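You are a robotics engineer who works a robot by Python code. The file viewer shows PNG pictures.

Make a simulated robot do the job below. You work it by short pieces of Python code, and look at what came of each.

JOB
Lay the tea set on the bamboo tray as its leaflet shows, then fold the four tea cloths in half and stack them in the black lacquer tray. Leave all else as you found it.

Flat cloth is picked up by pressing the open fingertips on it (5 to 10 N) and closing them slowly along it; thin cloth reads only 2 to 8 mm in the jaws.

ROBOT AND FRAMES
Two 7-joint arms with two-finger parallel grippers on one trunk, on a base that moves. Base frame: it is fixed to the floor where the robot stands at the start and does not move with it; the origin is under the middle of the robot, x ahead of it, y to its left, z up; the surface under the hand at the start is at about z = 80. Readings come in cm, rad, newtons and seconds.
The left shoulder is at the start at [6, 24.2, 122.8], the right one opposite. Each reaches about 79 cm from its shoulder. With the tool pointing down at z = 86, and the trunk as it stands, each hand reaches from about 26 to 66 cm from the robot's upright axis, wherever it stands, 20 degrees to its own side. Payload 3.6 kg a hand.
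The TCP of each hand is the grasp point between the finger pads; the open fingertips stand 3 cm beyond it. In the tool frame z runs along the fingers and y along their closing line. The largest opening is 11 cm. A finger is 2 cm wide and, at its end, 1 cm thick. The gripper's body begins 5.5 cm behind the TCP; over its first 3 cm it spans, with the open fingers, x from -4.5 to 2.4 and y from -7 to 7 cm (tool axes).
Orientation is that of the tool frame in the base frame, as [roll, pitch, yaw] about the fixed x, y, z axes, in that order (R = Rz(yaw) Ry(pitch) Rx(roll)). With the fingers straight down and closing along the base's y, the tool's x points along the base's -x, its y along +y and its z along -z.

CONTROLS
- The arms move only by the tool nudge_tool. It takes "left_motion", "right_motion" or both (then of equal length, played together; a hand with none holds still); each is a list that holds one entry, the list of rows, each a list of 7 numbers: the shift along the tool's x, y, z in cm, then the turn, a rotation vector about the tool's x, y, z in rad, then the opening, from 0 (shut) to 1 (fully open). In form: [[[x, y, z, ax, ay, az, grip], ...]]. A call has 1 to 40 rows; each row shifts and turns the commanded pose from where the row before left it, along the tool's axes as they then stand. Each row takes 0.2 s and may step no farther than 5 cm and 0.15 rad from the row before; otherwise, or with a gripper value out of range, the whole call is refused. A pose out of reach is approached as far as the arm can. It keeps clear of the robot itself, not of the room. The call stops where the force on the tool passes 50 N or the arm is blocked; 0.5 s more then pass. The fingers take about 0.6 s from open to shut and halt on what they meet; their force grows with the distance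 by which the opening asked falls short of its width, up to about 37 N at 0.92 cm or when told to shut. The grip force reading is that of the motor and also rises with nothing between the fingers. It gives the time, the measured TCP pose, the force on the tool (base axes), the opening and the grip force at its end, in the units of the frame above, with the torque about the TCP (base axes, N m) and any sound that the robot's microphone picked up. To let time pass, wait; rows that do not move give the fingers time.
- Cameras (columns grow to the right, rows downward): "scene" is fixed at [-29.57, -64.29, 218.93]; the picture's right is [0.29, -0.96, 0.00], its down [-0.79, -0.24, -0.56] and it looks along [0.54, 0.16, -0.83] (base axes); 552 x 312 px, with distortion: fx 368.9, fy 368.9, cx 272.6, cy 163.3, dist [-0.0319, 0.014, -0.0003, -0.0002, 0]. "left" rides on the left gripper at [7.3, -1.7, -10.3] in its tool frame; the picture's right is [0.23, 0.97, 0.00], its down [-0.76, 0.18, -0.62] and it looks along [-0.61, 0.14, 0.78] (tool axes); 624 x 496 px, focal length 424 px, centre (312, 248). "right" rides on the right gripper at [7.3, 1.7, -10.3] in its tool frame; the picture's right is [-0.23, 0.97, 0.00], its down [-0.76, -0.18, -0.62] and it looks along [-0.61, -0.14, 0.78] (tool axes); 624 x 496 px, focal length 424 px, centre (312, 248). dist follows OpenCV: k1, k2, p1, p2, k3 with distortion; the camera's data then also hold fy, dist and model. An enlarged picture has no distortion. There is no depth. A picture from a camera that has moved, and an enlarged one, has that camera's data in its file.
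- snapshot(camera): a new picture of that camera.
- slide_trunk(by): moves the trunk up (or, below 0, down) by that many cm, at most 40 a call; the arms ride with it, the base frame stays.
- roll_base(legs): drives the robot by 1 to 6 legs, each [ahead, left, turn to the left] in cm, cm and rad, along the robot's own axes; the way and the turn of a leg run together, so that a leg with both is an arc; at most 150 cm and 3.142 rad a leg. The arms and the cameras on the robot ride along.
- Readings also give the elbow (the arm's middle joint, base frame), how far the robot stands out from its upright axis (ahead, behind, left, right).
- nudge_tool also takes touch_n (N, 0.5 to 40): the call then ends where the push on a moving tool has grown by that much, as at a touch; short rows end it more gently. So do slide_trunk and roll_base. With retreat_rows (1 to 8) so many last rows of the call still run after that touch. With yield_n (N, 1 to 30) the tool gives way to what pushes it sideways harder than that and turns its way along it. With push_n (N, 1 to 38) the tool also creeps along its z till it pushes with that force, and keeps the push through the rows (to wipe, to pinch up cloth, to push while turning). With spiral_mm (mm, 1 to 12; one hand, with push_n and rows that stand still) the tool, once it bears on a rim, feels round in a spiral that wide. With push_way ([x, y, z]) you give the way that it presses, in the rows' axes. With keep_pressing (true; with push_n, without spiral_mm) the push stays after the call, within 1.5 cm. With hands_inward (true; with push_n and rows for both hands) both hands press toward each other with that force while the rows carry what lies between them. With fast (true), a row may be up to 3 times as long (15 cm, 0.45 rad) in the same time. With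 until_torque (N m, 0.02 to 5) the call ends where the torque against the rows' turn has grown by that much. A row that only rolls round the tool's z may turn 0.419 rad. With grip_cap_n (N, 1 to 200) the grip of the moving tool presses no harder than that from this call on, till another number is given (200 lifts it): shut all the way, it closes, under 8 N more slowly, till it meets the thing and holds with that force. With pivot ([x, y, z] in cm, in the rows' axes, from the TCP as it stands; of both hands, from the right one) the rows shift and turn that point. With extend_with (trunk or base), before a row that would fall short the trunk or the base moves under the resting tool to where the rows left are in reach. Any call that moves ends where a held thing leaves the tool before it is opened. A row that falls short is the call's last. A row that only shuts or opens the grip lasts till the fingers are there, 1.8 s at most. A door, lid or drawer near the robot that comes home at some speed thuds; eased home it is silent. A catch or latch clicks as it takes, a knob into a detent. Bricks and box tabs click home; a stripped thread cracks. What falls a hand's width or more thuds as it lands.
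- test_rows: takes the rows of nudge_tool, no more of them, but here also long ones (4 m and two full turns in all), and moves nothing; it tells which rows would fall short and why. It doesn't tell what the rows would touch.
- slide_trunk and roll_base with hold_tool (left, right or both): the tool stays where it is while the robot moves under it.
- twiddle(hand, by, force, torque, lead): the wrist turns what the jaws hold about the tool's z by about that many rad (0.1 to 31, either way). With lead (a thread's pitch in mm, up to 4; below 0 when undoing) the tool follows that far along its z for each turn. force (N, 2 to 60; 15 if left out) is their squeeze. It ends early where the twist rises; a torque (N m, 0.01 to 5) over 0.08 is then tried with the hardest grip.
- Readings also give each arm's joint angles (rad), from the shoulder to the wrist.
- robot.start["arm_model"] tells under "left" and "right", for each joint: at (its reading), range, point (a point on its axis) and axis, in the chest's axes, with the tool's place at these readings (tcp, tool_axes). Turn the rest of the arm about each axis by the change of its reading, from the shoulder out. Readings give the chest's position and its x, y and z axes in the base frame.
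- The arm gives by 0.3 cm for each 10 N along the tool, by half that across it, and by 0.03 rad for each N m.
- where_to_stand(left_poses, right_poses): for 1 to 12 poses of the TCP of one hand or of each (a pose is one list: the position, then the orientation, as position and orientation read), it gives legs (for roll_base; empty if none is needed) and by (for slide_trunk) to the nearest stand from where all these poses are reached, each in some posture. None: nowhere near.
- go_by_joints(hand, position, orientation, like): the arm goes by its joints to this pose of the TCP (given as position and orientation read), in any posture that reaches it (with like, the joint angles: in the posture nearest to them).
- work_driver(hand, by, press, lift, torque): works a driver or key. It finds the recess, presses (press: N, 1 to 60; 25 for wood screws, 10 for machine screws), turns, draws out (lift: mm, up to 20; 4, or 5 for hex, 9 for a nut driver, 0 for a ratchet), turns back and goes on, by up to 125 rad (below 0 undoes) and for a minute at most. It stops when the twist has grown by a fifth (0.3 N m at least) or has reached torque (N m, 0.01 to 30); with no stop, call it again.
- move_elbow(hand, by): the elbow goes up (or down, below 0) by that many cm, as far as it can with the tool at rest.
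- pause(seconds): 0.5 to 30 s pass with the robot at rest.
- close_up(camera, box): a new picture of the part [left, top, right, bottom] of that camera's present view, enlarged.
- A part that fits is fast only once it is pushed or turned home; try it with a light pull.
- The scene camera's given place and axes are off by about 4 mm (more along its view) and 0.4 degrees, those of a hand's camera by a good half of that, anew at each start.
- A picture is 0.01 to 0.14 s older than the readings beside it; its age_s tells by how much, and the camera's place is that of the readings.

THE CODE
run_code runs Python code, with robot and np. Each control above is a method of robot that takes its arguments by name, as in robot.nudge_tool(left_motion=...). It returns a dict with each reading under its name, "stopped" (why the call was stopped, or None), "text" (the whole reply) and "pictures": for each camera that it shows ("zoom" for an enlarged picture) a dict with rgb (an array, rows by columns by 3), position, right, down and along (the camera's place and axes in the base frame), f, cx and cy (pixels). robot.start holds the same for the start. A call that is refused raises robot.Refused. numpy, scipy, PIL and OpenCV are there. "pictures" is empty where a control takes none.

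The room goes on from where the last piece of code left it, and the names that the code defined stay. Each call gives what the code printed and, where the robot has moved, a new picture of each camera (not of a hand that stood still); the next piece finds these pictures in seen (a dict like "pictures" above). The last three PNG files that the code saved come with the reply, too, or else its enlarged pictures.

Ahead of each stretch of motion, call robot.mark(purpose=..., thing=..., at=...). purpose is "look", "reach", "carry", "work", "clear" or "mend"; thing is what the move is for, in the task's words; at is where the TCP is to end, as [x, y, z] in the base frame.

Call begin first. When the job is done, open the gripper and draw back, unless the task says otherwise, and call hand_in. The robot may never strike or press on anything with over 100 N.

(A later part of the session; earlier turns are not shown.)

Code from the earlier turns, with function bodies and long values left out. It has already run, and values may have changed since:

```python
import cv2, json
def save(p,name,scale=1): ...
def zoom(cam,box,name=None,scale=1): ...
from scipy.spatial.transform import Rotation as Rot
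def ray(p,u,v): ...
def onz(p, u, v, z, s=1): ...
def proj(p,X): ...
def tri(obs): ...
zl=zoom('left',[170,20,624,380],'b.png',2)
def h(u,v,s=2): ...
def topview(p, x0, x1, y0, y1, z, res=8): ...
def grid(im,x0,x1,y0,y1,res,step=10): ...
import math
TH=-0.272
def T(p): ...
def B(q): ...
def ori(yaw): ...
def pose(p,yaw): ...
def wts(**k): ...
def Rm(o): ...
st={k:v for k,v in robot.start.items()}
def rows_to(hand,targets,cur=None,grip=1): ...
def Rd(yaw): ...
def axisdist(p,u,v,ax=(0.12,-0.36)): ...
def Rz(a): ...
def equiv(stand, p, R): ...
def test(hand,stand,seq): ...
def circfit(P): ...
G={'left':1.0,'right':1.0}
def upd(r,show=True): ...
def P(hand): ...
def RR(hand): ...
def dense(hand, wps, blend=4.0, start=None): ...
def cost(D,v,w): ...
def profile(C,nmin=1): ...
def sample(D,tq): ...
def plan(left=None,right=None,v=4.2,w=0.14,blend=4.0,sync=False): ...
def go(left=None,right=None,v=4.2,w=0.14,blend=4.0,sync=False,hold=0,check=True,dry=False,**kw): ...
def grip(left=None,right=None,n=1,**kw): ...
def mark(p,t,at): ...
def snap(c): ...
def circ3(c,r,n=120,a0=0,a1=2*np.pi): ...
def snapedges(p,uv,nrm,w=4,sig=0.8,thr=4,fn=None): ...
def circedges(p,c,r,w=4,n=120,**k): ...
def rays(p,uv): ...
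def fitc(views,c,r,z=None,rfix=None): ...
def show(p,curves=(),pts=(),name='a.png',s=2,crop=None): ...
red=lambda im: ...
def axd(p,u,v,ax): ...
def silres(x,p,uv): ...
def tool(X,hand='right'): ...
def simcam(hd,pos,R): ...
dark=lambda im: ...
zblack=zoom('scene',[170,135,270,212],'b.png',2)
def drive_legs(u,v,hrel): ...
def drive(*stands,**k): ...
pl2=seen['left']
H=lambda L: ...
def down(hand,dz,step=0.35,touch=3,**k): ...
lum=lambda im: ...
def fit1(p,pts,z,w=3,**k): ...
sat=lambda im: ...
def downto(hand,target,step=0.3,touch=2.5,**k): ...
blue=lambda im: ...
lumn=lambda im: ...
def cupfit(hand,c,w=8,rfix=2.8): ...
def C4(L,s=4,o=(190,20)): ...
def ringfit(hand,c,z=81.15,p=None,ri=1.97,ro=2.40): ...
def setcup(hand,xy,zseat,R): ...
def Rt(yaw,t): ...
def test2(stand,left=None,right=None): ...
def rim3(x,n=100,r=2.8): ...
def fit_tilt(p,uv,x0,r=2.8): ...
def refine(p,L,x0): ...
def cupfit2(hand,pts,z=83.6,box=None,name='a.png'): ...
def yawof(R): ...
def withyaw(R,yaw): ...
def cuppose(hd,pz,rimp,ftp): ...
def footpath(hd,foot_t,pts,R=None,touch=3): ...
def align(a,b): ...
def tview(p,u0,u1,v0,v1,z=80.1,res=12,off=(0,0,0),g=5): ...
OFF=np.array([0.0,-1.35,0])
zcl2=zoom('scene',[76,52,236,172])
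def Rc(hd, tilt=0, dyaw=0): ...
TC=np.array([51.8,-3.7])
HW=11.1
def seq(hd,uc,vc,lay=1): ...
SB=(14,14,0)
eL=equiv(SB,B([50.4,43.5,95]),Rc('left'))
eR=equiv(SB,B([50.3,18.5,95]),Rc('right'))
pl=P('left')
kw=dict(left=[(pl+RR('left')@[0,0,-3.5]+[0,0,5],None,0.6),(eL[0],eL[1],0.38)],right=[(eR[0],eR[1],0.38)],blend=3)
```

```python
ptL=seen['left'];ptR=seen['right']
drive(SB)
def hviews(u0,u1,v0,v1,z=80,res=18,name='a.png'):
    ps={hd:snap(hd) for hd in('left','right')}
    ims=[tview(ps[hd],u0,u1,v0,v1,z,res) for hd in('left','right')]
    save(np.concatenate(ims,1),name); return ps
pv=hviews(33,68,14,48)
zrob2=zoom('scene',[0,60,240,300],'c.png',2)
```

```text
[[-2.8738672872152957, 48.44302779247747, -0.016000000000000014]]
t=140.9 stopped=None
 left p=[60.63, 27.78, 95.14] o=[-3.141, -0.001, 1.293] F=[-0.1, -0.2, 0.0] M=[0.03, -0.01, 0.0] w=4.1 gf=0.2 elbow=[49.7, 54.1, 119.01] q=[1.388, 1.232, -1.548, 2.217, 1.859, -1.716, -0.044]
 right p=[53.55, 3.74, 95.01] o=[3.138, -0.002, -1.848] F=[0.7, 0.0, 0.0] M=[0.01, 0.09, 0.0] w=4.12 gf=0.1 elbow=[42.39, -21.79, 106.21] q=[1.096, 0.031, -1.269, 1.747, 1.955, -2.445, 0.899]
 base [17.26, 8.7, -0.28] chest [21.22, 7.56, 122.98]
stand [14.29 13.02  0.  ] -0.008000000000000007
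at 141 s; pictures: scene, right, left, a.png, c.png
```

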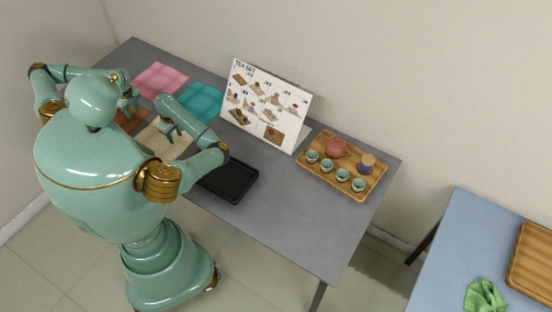

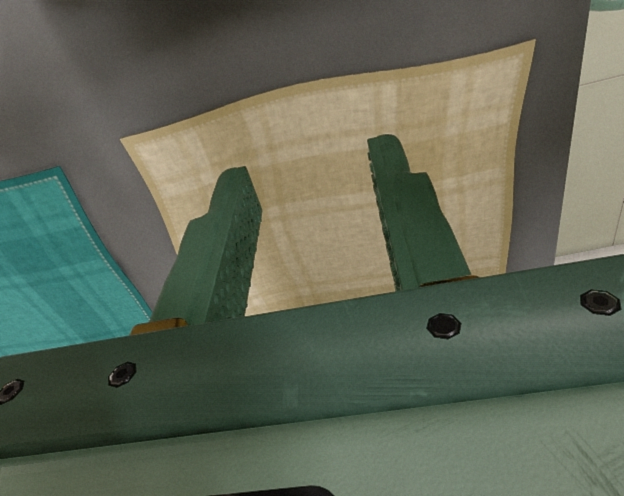

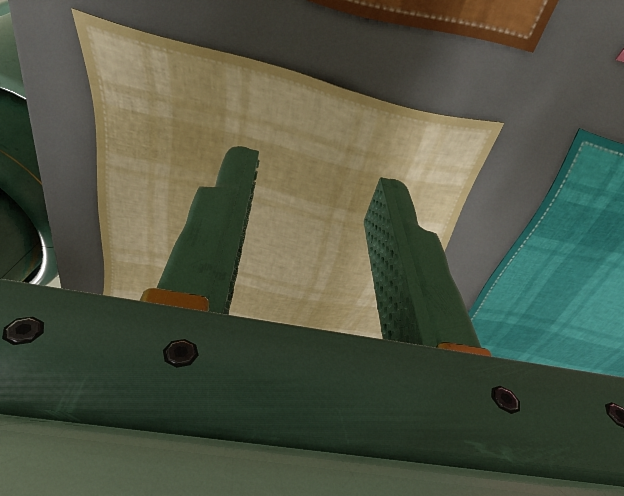

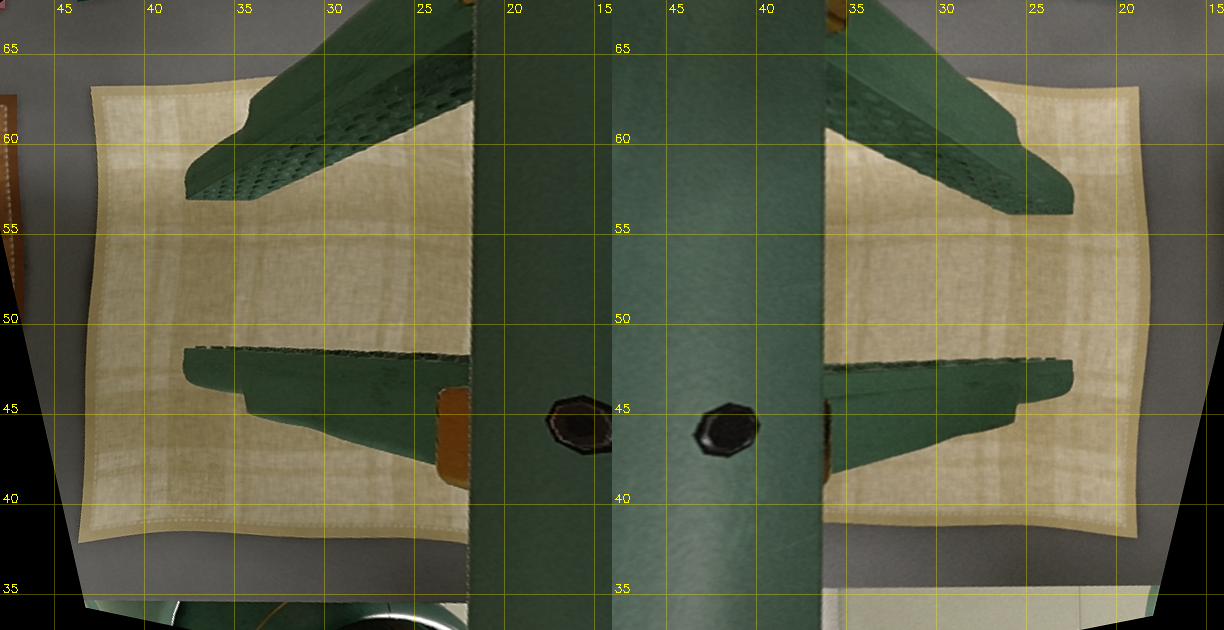

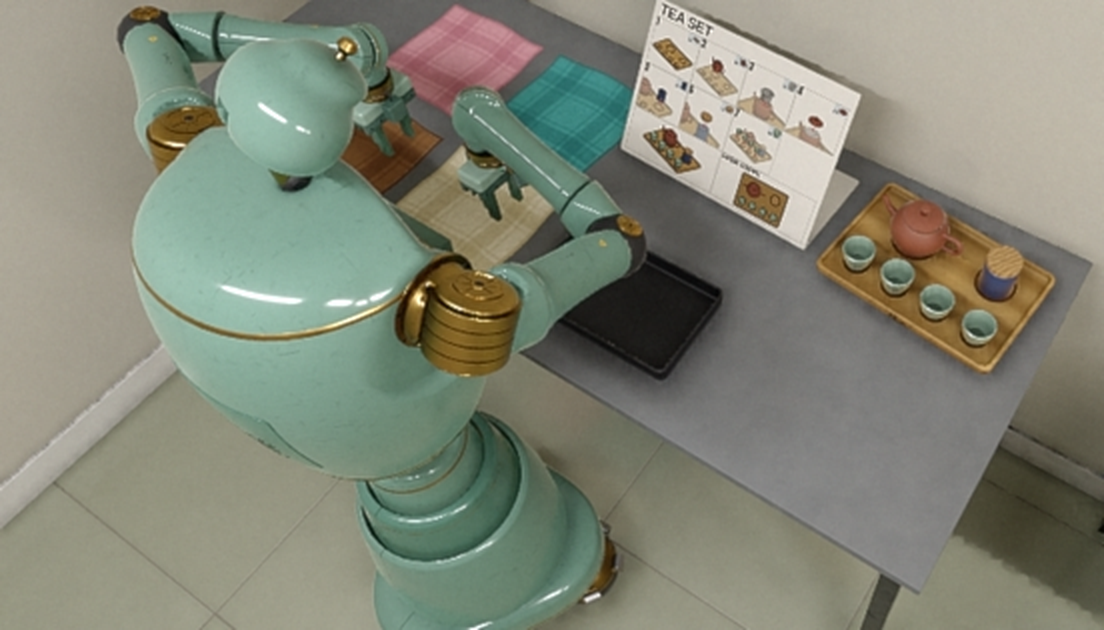

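```python
def both(rowsL,rowsR,**k):
    r=robot.nudge_tool(left_motion=[rowsL],right_motion=[rowsR],**k); upd(r); G['left']=rowsL[-1][6]; G['right']=rowsR[-1][6]; return r
def still(g): return [0,0,0,0,0,0,float(g)]
gl=B([50.5,41.7,83.9]); gr=B([50.85,20.0,83.9])
mark('reach','beige tea cloth',gl-[0,0,.8])
go(left=[(gl+[0,0,3],Rc('left'),0.38),(gl,)],right=[(gr+[0,0,3],Rc('right'),0.38),(gr,)],v=3.4,blend=1.4)
mark('work','beige tea cloth',gl-[0,0,.8])
r=both([still(.38)]*5,[still(.38)]*5,push_n=7,grip_cap_n=200)
print(T(P('left')),T(P('right')))
```

```text
t=142.3 stopped=None
 left p=[59.82, 26.59, 83.88] o=[-3.141, 0.0, 1.293] F=[-0.2, -0.2, 0.1] M=[0.03, -0.02, 0.01] w=4.1 gf=0.1 elbow=[50.69, 51.79, 113.89] q=[1.131, 1.1, -1.614, 2.049, 1.501, -1.454, -0.108]
 right p=[54.37, 5.6, 83.87] o=[3.14, 0.0, -1.845] F=[0.1, -0.2, 0.1] M=[0.02, 0.01, 0.0] w=4.12 gf=0.0 elbow=[37.49, -17.69, 99.6] q=[0.81, -0.052, -1.227, 1.492, 1.428, -2.203, 0.487]
 base [17.26, 8.7, -0.28] chest [21.22, 7.52, 122.97]
t=143.5 stopped=None
 left p=[59.82, 26.61, 83.18] o=[-3.141, -0.001, 1.293] F=[-0.4, 0.9, 10.4] M=[0.12, 0.18, 0.0] w=4.1 gf=0.1 elbow=[50.71, 51.61, 113.59] q=[1.117, 1.089, -1.616, 2.03, 1.484, -1.438, -0.119]
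 right p=[54.32, 5.6, 83.27] o=[-3.137, 0.0, -1.845] F=[-1.4, -0.9, 6.9] M=[-0.11, -0.06, -0.05] w=4.1 gf=0.0 elbow=[37.31, -17.7, 99.49] q=[0.801, -0.052, -1.232, 1.478, 1.395, -2.175, 0.464]
 base [17.26, 8.7, -0.28] chest [21.06, 7.54, 123.01]
[50.47 41.7  83.18] [50.82 19.99 83.27]
at 144 s; pictures: scene, right, left
```

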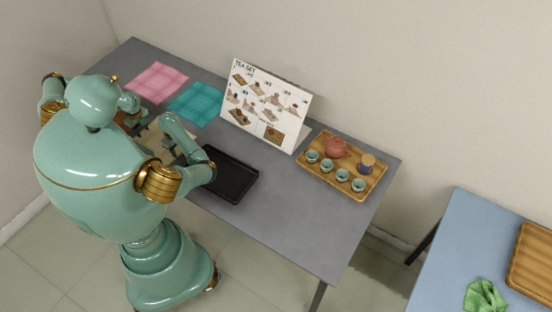

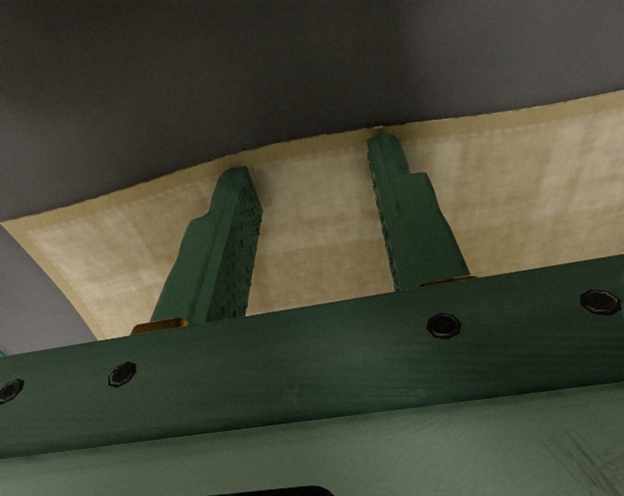

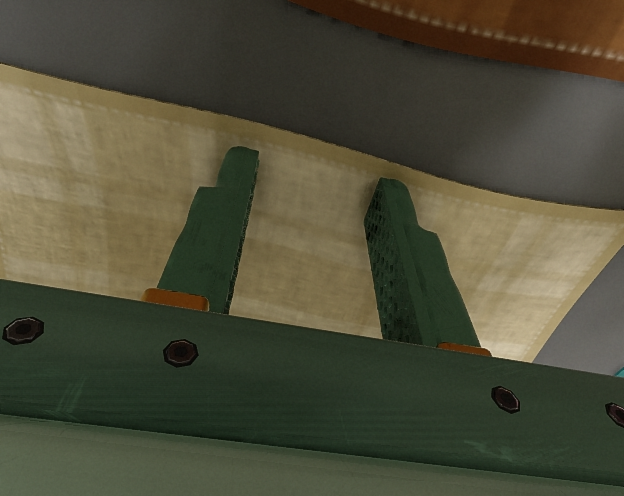

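```python
rows=[still(g) for g in np.linspace(0.38,0,10)[1:]]+[still(0)]*2
r=both(rows,rows,push_n=7)
print(T(P('left')),T(P('right')))
```

```text
t=148.2 stopped=None
 left p=[59.87, 26.58, 83.17] o=[3.138, 0.002, 1.298] F=[1.0, -0.2, 8.6] M=[-0.02, 0.01, 0.0] w=0.25 gf=37.6 elbow=[50.71, 51.61, 113.59] q=[1.114, 1.093, -1.613, 2.032, 1.478, -1.433, -0.113]
 right p=[54.37, 5.59, 83.24] o=[-3.14, 0.004, -1.843] F=[1.6, -0.2, 7.0] M=[-0.02, 0.03, 0.0] w=0.0 gf=28.8 elbow=[37.31, -17.7, 99.49] q=[0.801, -0.052, -1.232, 1.478, 1.396, -2.171, 0.459]
 base [17.26, 8.7, -0.28] chest [21.16, 7.53, 122.99]
[50.53 41.69 83.17] [50.87 19.99 83.24]
at 148 s; pictures: scene, right, left
```

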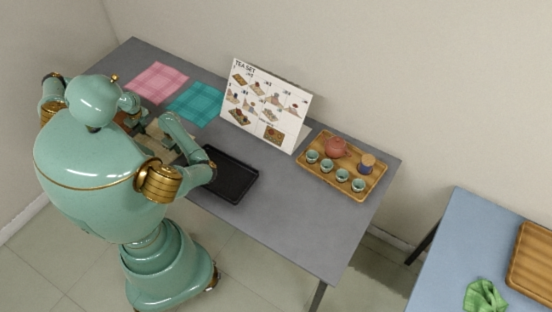

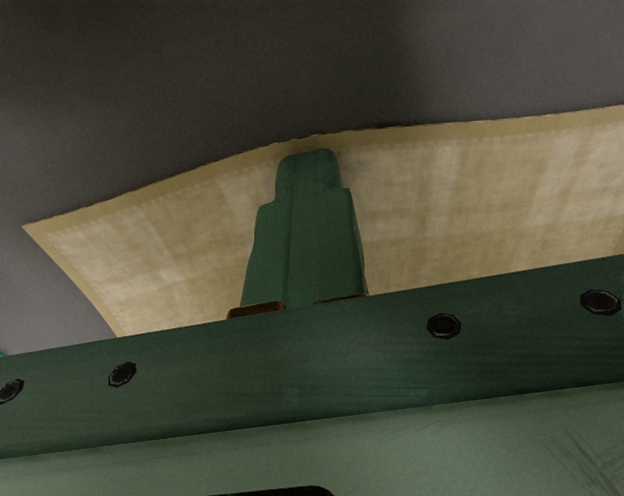

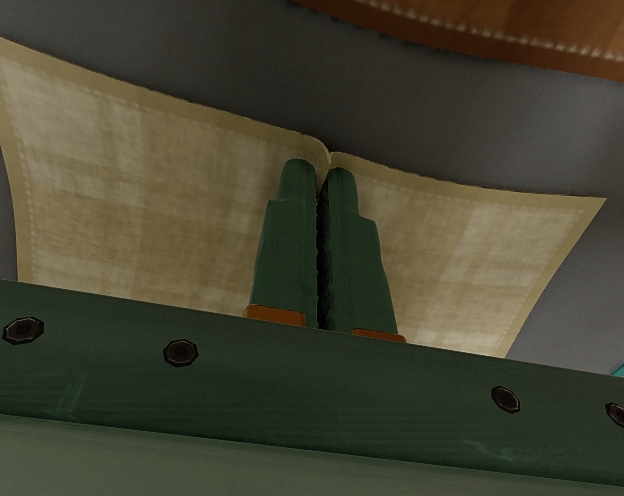

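```python
za=zoom('left',[250,110,400,230],'a.png',1.5)
zb=zoom('scene',[120,105,210,180],'b.png',2)
pv=hviews(33,68,14,48,z=80.2,name='c.png')
```

```text
at 148 s; pictures: a.png, b.png, c.png
```

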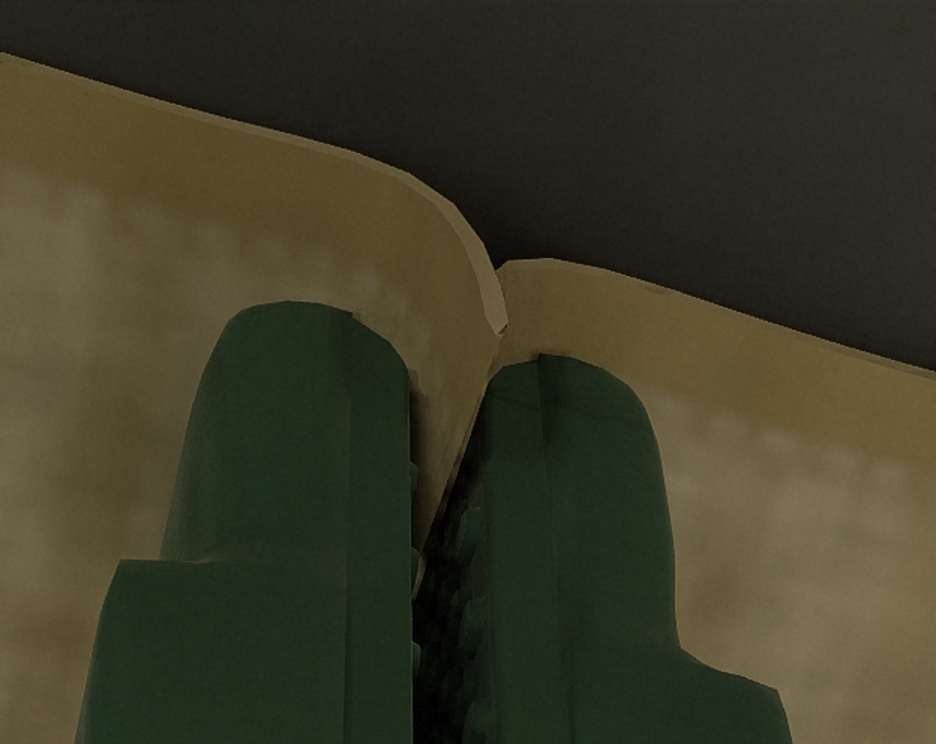

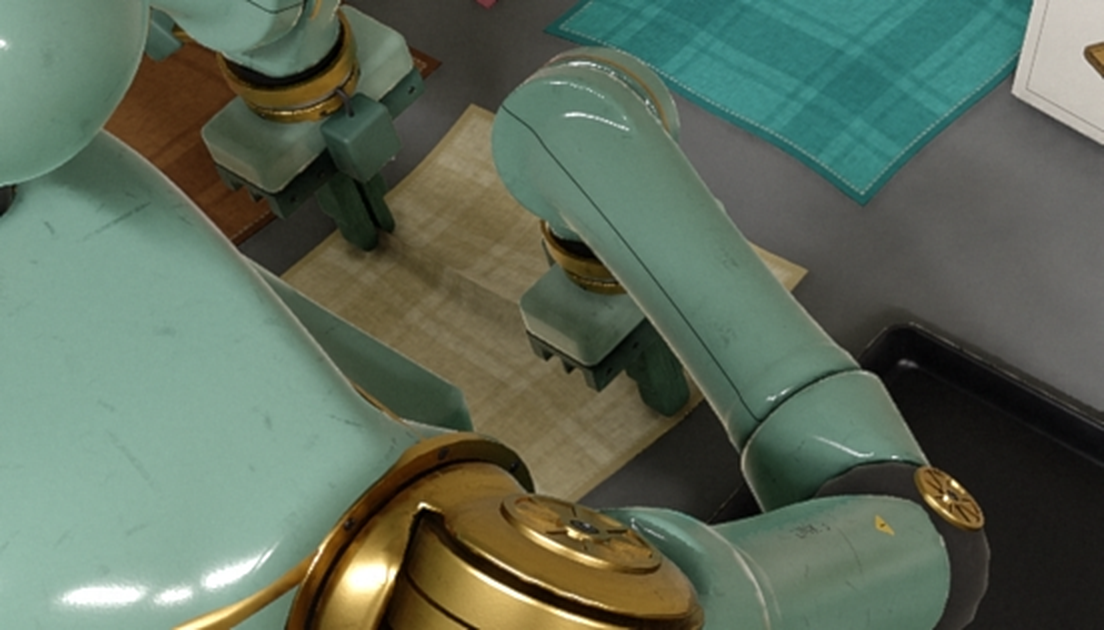

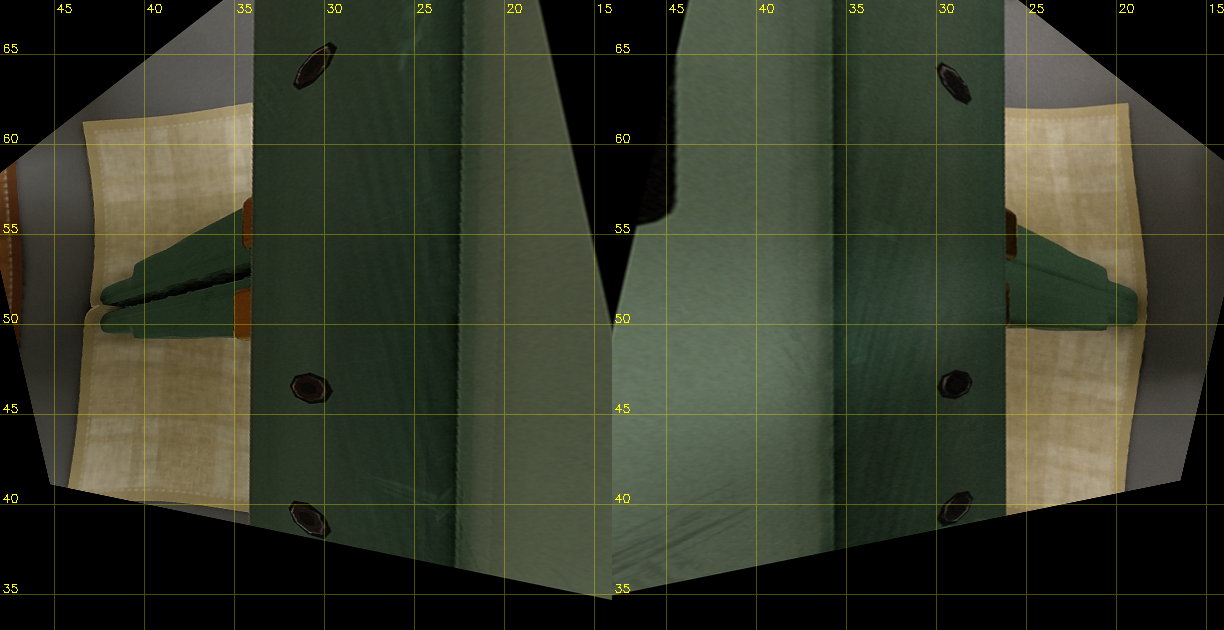

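```python
def prof(p,v0,v1,z,u0=40,u1=63):
    im=tview(p,u0,u1,v0,v1,z,20,g=0).astype(float); return im[...,2].mean(1)/im[...,0].mean(1),im
p_now=pv['right']
import matplotlib
```

```text
Traceback (most recent call last):
  File "code103", line 4, in <module>
    import matplotlib
ModuleNotFoundError: No module named 'matplotlib'
at 148 s; pictures: none, as the robot has not moved
```

```python
a=tview(zl,36,66,14,30,80.1,28); b=tview(p_now,36,66,14,30,80.2,28); c=tview(zb,36,66,14,44,80.1,28,off=OFF)
def enh(im): 
    return np.clip((im.astype(float)-np.percentile(im,30))*2.0+60,0,255).astype(np.uint8)
save(np.concatenate([a,enh(b)],1),'a.png'); save(c,'b.png')
```

```text
at 148 s; pictures: a.png, b.png
```

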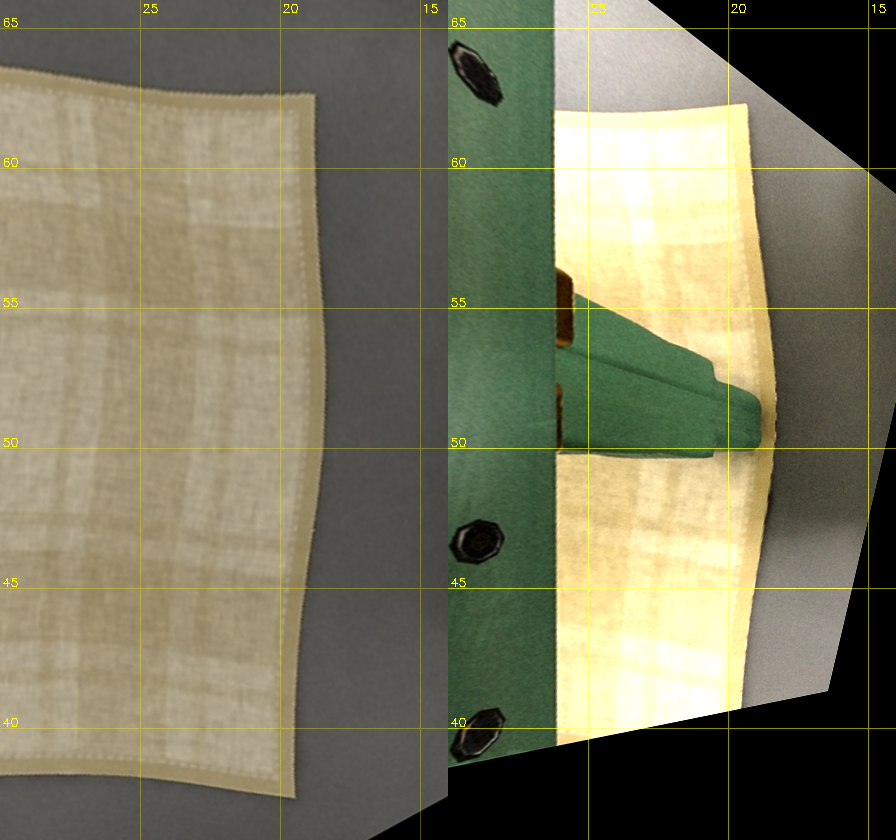

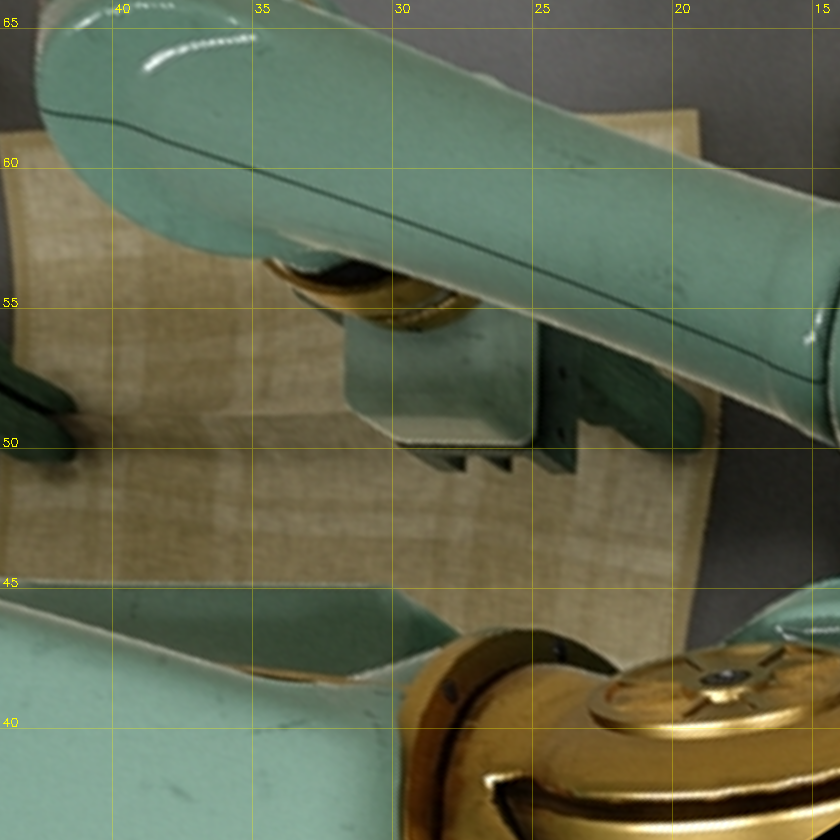

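```python
def one(hd,rows,**k):
    r=robot.nudge_tool(**{hd+'_motion':[rows]},**k); upd(r,hd); G[hd]=rows[-1][6]; return r
def sh(hd,d,g): return [*map(float,RR(hd).T@B(d)),0,0,0,float(g)]
mark('mend','beige tea cloth',B([50.2,20.8,83.2]))
one('right',[sh('right',[0,0,1.3],0),sh('right',[-0.35,0.4,0.2],0.3),sh('right',[-0.3,0.4,0],0.52),sh('right',[0,0,-0.6],0.52)])
one('right',[still(.52)]*5,push_n=9)
pq=snap('right')
one('right',[still(g) for g in np.linspace(0.52,0,11)[1:]]+[still(0)],push_n=9)
print(T(P('right')))
```

```text
t=149.4 stopped=None
 right p=[53.91, 6.51, 83.85] o=[3.14, 0.002, -1.845] F=[0.6, -0.3, -0.3] M=[0.05, 0.08, 0.0] w=5.76 gf=0.0 elbow=[37.5, -17.2, 99.59] q=[0.808, -0.07, -1.243, 1.485, 1.422, -2.199, 0.506]
 base [17.26, 8.7, -0.28] chest [21.19, 7.52, 122.98]
t=150.6 stopped=None
 right p=[53.92, 6.55, 83.23] o=[-3.131, 0.002, -1.845] F=[0.5, -0.8, 10.5] M=[-0.17, -0.19, -0.03] w=5.76 gf=0.0 elbow=[37.3, -17.1, 99.51] q=[0.799, -0.072, -1.251, 1.477, 1.386, -2.171, 0.485]
 base [17.26, 8.7, -0.28] chest [21.12, 7.52, 122.99]
t=159.6 stopped=None
 right p=[53.87, 6.64, 83.25] o=[3.14, 0.003, -1.845] F=[-2.2, -0.1, 8.2] M=[-0.07, 0.07, -0.03] w=0.67 gf=5.5 elbow=[37.41, -17.0, 99.51] q=[0.801, -0.073, -1.248, 1.47, 1.398, -2.169, 0.482]
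 base [17.26, 8.7, -0.28] chest [21.13, 7.53, 122.98]
[50.11 20.87 83.25]
at 160 s; pictures: scene, right
```

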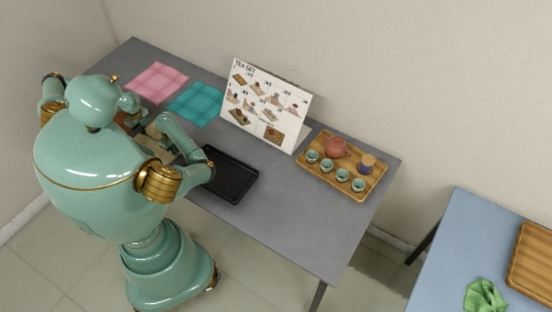

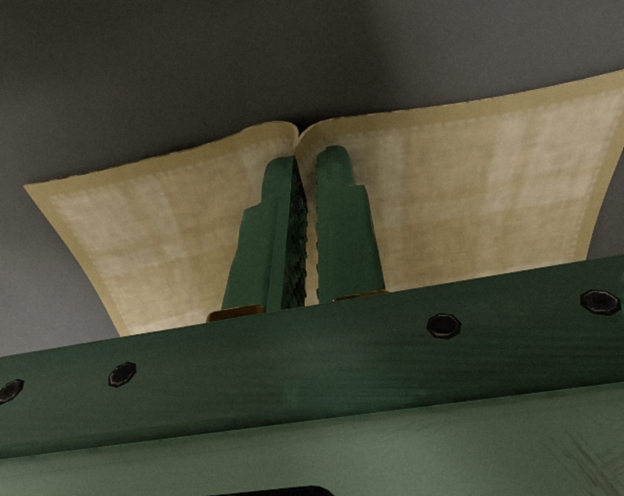

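```python
r=one('right',[still(0)]*2)
print(st['left_gripper_width'],st['left_grasp_force'],st['left_force'])
pv=hviews(33,68,14,48,z=80.2,name='c.png')
za=zoom('right',[230,100,380,220],'a.png',1.5)
```

```text
t=160.1 stopped=None
 right p=[53.87, 6.63, 83.25] o=[3.14, 0.005, -1.845] F=[-2.2, -0.2, 8.3] M=[-0.04, 0.05, -0.03] w=0.67 gf=5.3 elbow=[37.41, -17.0, 99.51] q=[0.801, -0.073, -1.248, 1.47, 1.398, -2.169, 0.482]
 base [17.26, 8.7, -0.28] chest [21.12, 7.53, 122.98]
0.25 37.0 [1.6, -0.2, 7.5]
at 160 s; pictures: scene, c.png, a.png
```

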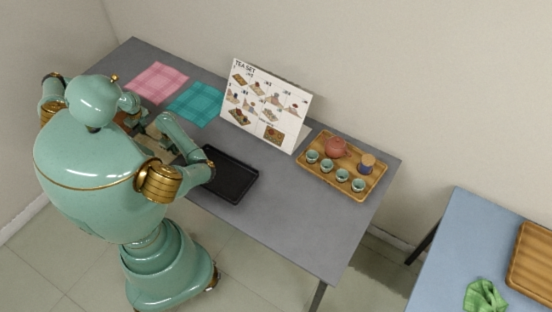

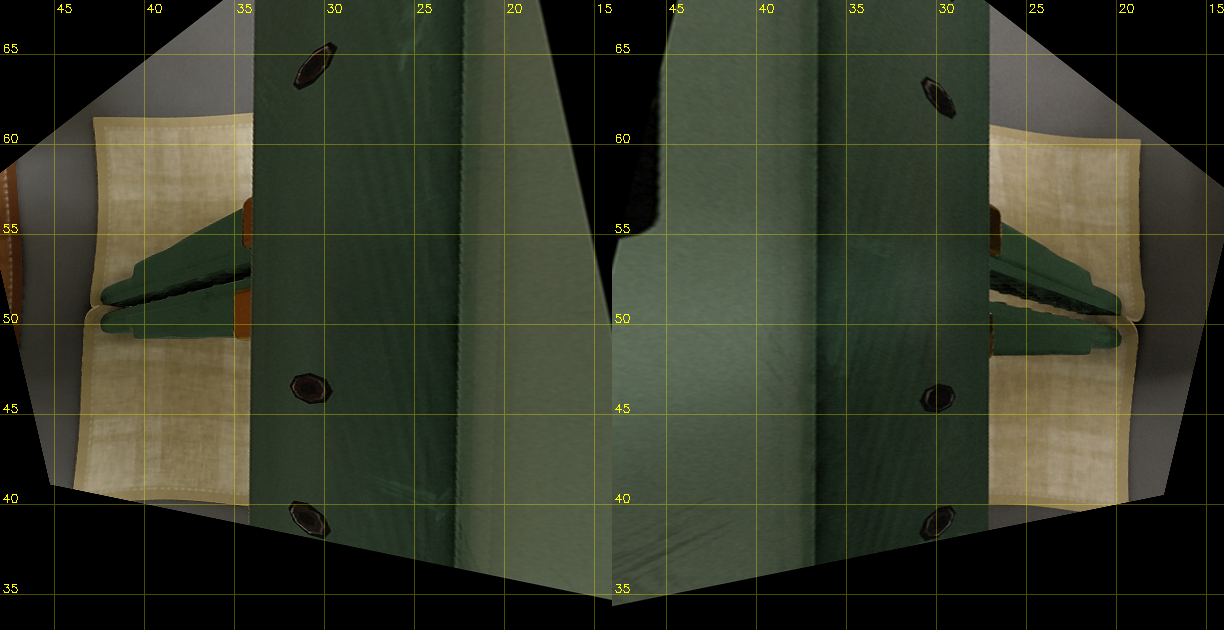

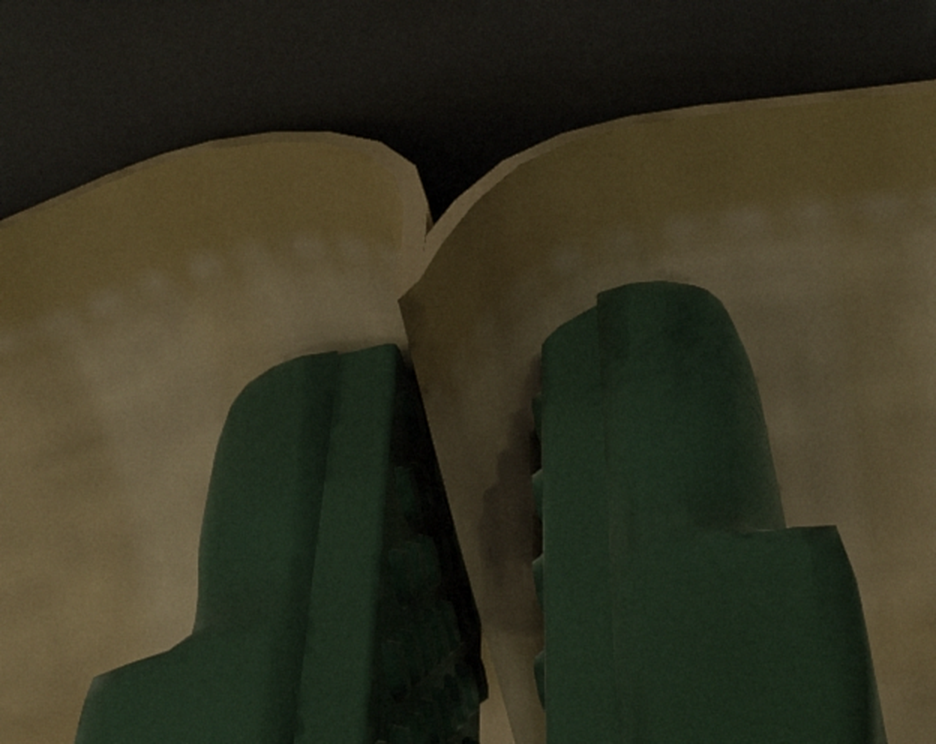

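```python
r=one('right',[still(0)]*2,grip_cap_n=200)
if st['right_grasp_force']<15:
    r=one('right',[still(0.03),still(0),still(0)]); print(r['text'][-900:])
```

```text
t=160.6 stopped=None
 right p=[53.87, 6.63, 83.25] o=[3.14, 0.005, -1.845] F=[-2.0, -0.1, 8.1] M=[-0.04, 0.08, -0.02] w=0.67 gf=4.9 elbow=[37.41, -17.0, 99.51] q=[0.801, -0.073, -1.248, 1.47, 1.398, -2.169, 0.482]
 base [17.26, 8.7, -0.28] chest [21.12, 7.53, 122.98]
t=162.2 stopped=None
 right p=[53.9, 6.65, 83.29] o=[3.14, 0.003, -1.846] F=[0.3, 0.2, 0.2] M=[0.0, 0.04, 0.0] w=0.25 gf=37.4 elbow=[37.41, -17.0, 99.51] q=[0.801, -0.073, -1.248, 1.471, 1.4, -2.173, 0.487]
 base [17.26, 8.7, -0.28] chest [21.18, 7.52, 122.98]
8]
left_force: [0.7, -0.2, 8.2]
left_mean force: [0.75, -0.26, 8.05]
left_moment: [-0.02, 0.0, 0.01]
left_gripper_width: 0.25
left_grasp_force: 37.4
left_joint angles: [1.114, 1.093, -1.613, 2.033, 1.48, -1.433, -0.113]
left_elbow: [50.7, 51.6, 113.6]
right_position: [53.9, 6.65, 83.29]
right_orientation: [3.14, 0.003, -1.846]
right_force: [0.3, 0.2, 0.2]
right_mean force: [0.32, 0.42, 0.23]
right_moment: [0.0, 0.04, 0.0]
right_gripper_width: 0.25
right_grasp_force: 37.4
right_joint angles: [0.801, -0.073, -1.248, 1.471, 1.4, -2.173, 0.487]
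right_elbow: [37.41, -17.0, 99.51]
right joints allow a turn about the tool's z of: [2.443, -3.491]
trunk travel left (down, up): [-34.3, 42.0]
robot x, y, heading: [17.26, 8.7, -0.28]
stands out: [42.0, 33.0, 57.0, 30.0]
chest position: [21.18, 7.52, 122.98]
chest axes: [[0.9551, -0.2743, -0.1116], [0.2761, 0.9611, 0.0001], [0.1072, -0.0309, 0.9938]]
at 162 s; pictures: scene, right
```

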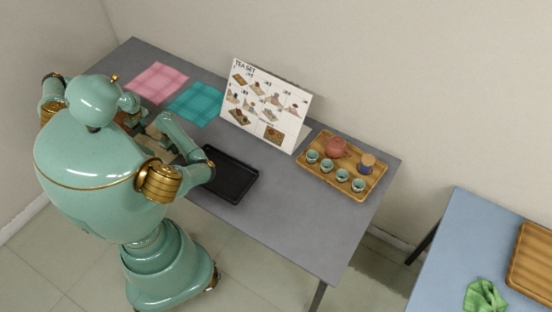

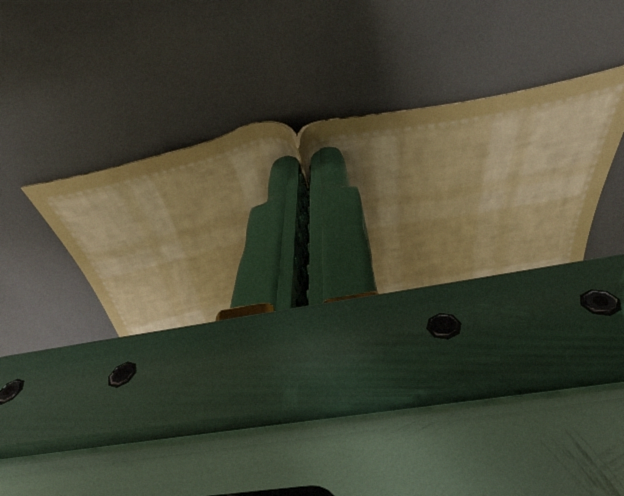

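```python
ims=[tview(ptL,38,66,-24,14,83,16),tview(ptR,38,66,-24,14,83,16)]
ims2=[tview(zblack,38,66,-24,14,83,16,off=OFF),tview(pl2,38,66,-24,14,83,16)]
save(np.clip(np.concatenate([np.concatenate(ims,1),np.concatenate(ims2,1)],0).astype(float)*1.5,0,255).astype(np.uint8),'a.png')
```

```text
at 162 s; pictures: a.png
```

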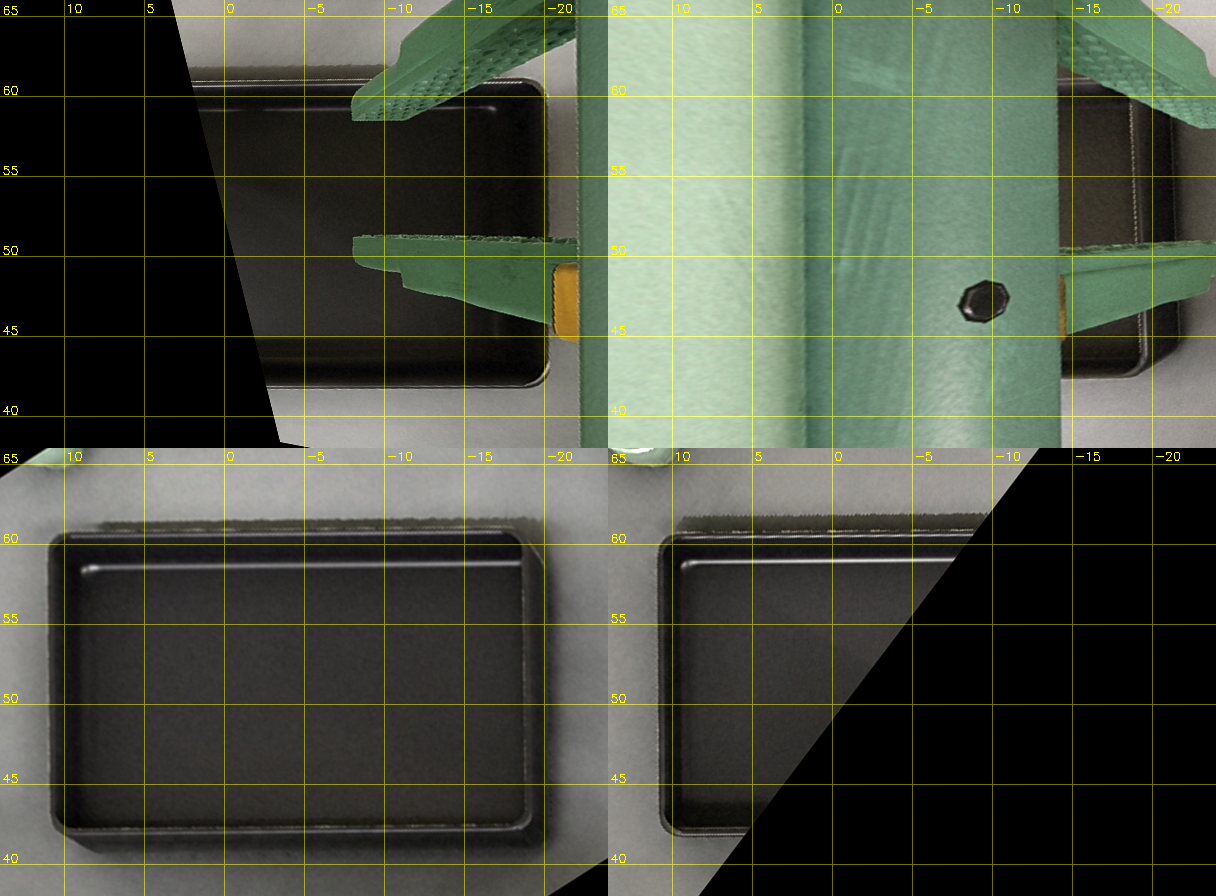

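```python
TC=np.array([51.6,-4.3])
mark('carry','beige tea cloth',B([56.3,6.3,84.3]))
pl=T(P('left'));pr=T(P('right'))
wl=[(B([50.5,41.5,97]),Rc('left')),(B([48,30,100]),),(B([45.3,6.3,99.2]),)]
wr=[(B([50.3,20.7,96.7]),Rc('right')),(B([48.2,9.2,99.7]),),(B([45.6,-14.5,98.9]),)]
go(left=wl,right=wr,v=2.8,blend=4,sync=True,hold=2)
zb=zoom('scene',[150,100,290,215],'b.png',2)
```

```text
t=166.6 stopped=None
 left p=[45.35, -6.13, 98.81] o=[-3.14, -0.005, 1.297] F=[-0.3, -0.7, -0.2] M=[0.09, -0.04, 0.0] w=0.25 gf=36.5 elbow=[59.01, 19.19, 120.01] q=[1.606, 0.012, -1.663, 1.89, 2.046, -1.829, 0.899]
 right p=[40.15, -26.37, 98.59] o=[-3.14, -0.005, -1.839] F=[0.7, -0.1, -0.3] M=[0.05, 0.1, -0.01] w=0.25 gf=36.6 elbow=[19.29, -45.8, 112.59] q=[0.801, 1.148, -0.803, 2.44, 2.094, -2.22, 0.34]
 base [17.26, 8.7, -0.28] chest [21.27, 7.53, 122.88]
at 167 s; pictures: scene, right, left, b.png
```

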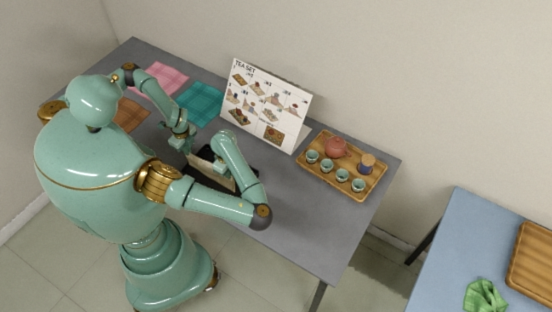

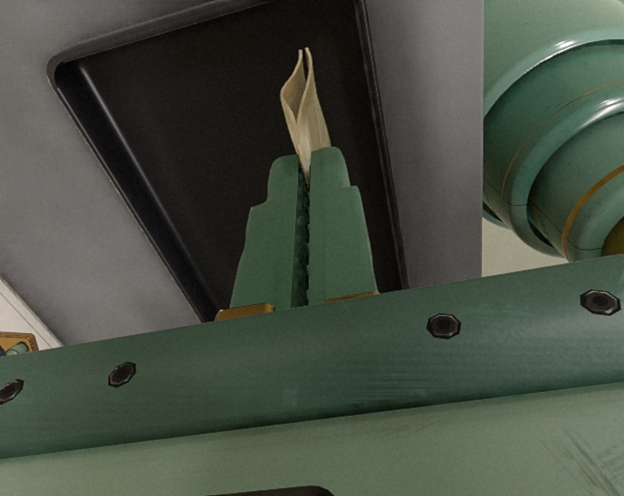

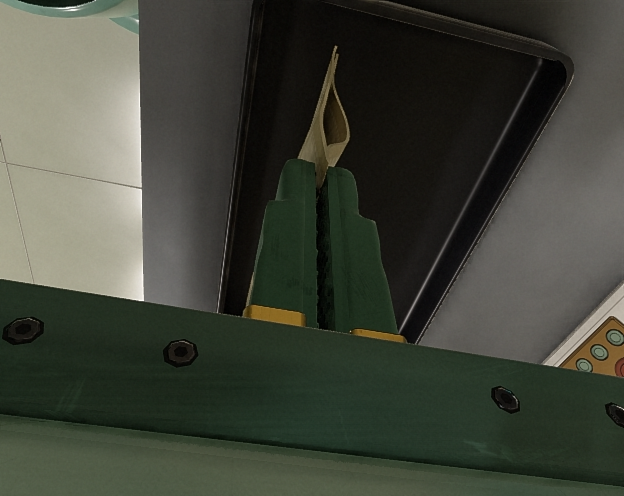

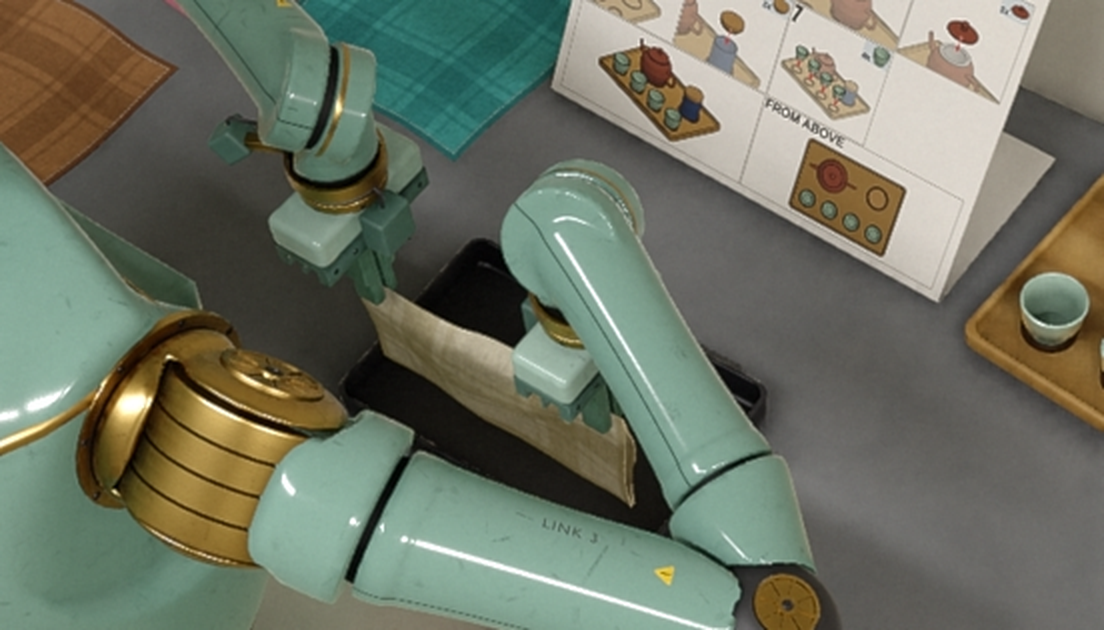

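```python
pa=seen['left'];pb=seen['right']
print(T(tri([(pb,306,47),(zb,*h(633,507))])[0]), T(tri([(pa,336,46),(zb,*h(385,355))])[0]))
def tipwp(hd,u,v,z,tilt,g=None,dyaw=0):
    R=Rc(hd,tilt,dyaw); return (B([u,v,z])-R@[0,0,3],R,g)
LAY=[(44.6,92.0,0),(45.0,90.7,0.0),(47.8,89.6,0.12),(51,87.0,0.28),(53.7,83.8,0.4),(55.2,82.1,0.45),(55.8,81.8,0.45)]
def laypath(hd,v,du=0,dz=0,path=LAY): return [tipwp(hd,u+du,v,z+dz,t) for u,z,t in path]
mark('work','beige tea cloth',laypath('left',6.3)[-1][0])
go(left=laypath('left',6.3,0,0.0),right=laypath('right',-14.5,0.3,0.0),v=1.5,w=0.08,blend=1.2,sync=True,hold=1)
print(T(P('left')+RR('left')@[0,0,3]),T(P('right')+RR('right')@[0,0,3]))
zb=zoom('scene',[165,125,275,215],'b.png',2)
pv=hviews(38,66,-22,12,z=80.7,name='c.png')
```

```text
[ 45.36 -15.91  84.57] [45.66  8.94 85.97]
t=170.8 stopped=None
 left p=[56.63, -9.28, 84.51] o=[-2.693, 0.003, 1.3] F=[0.2, -0.2, -0.3] M=[0.03, -0.01, 0.02] w=0.25 gf=37.0 elbow=[53.3, 13.99, 109.8] q=[1.236, -0.202, -1.548, 0.726, 2.183, -1.927, -0.012]
 right p=[51.42, -29.32, 84.51] o=[2.697, 0.0, -1.841] F=[0.4, 0.4, -0.2] M=[-0.05, 0.04, 0.04] w=0.25 gf=36.7 elbow=[31.2, -37.6, 105.21] q=[0.904, 0.632, -0.984, 1.377, 2.128, -2.405, -0.058]
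 base [17.26, 8.7, -0.28] chest [21.28, 7.51, 122.9]
[55.74  6.27 81.81] [ 56.12 -14.43  81.8 ]
at 171 s; pictures: scene, right, left, b.png, c.png
```

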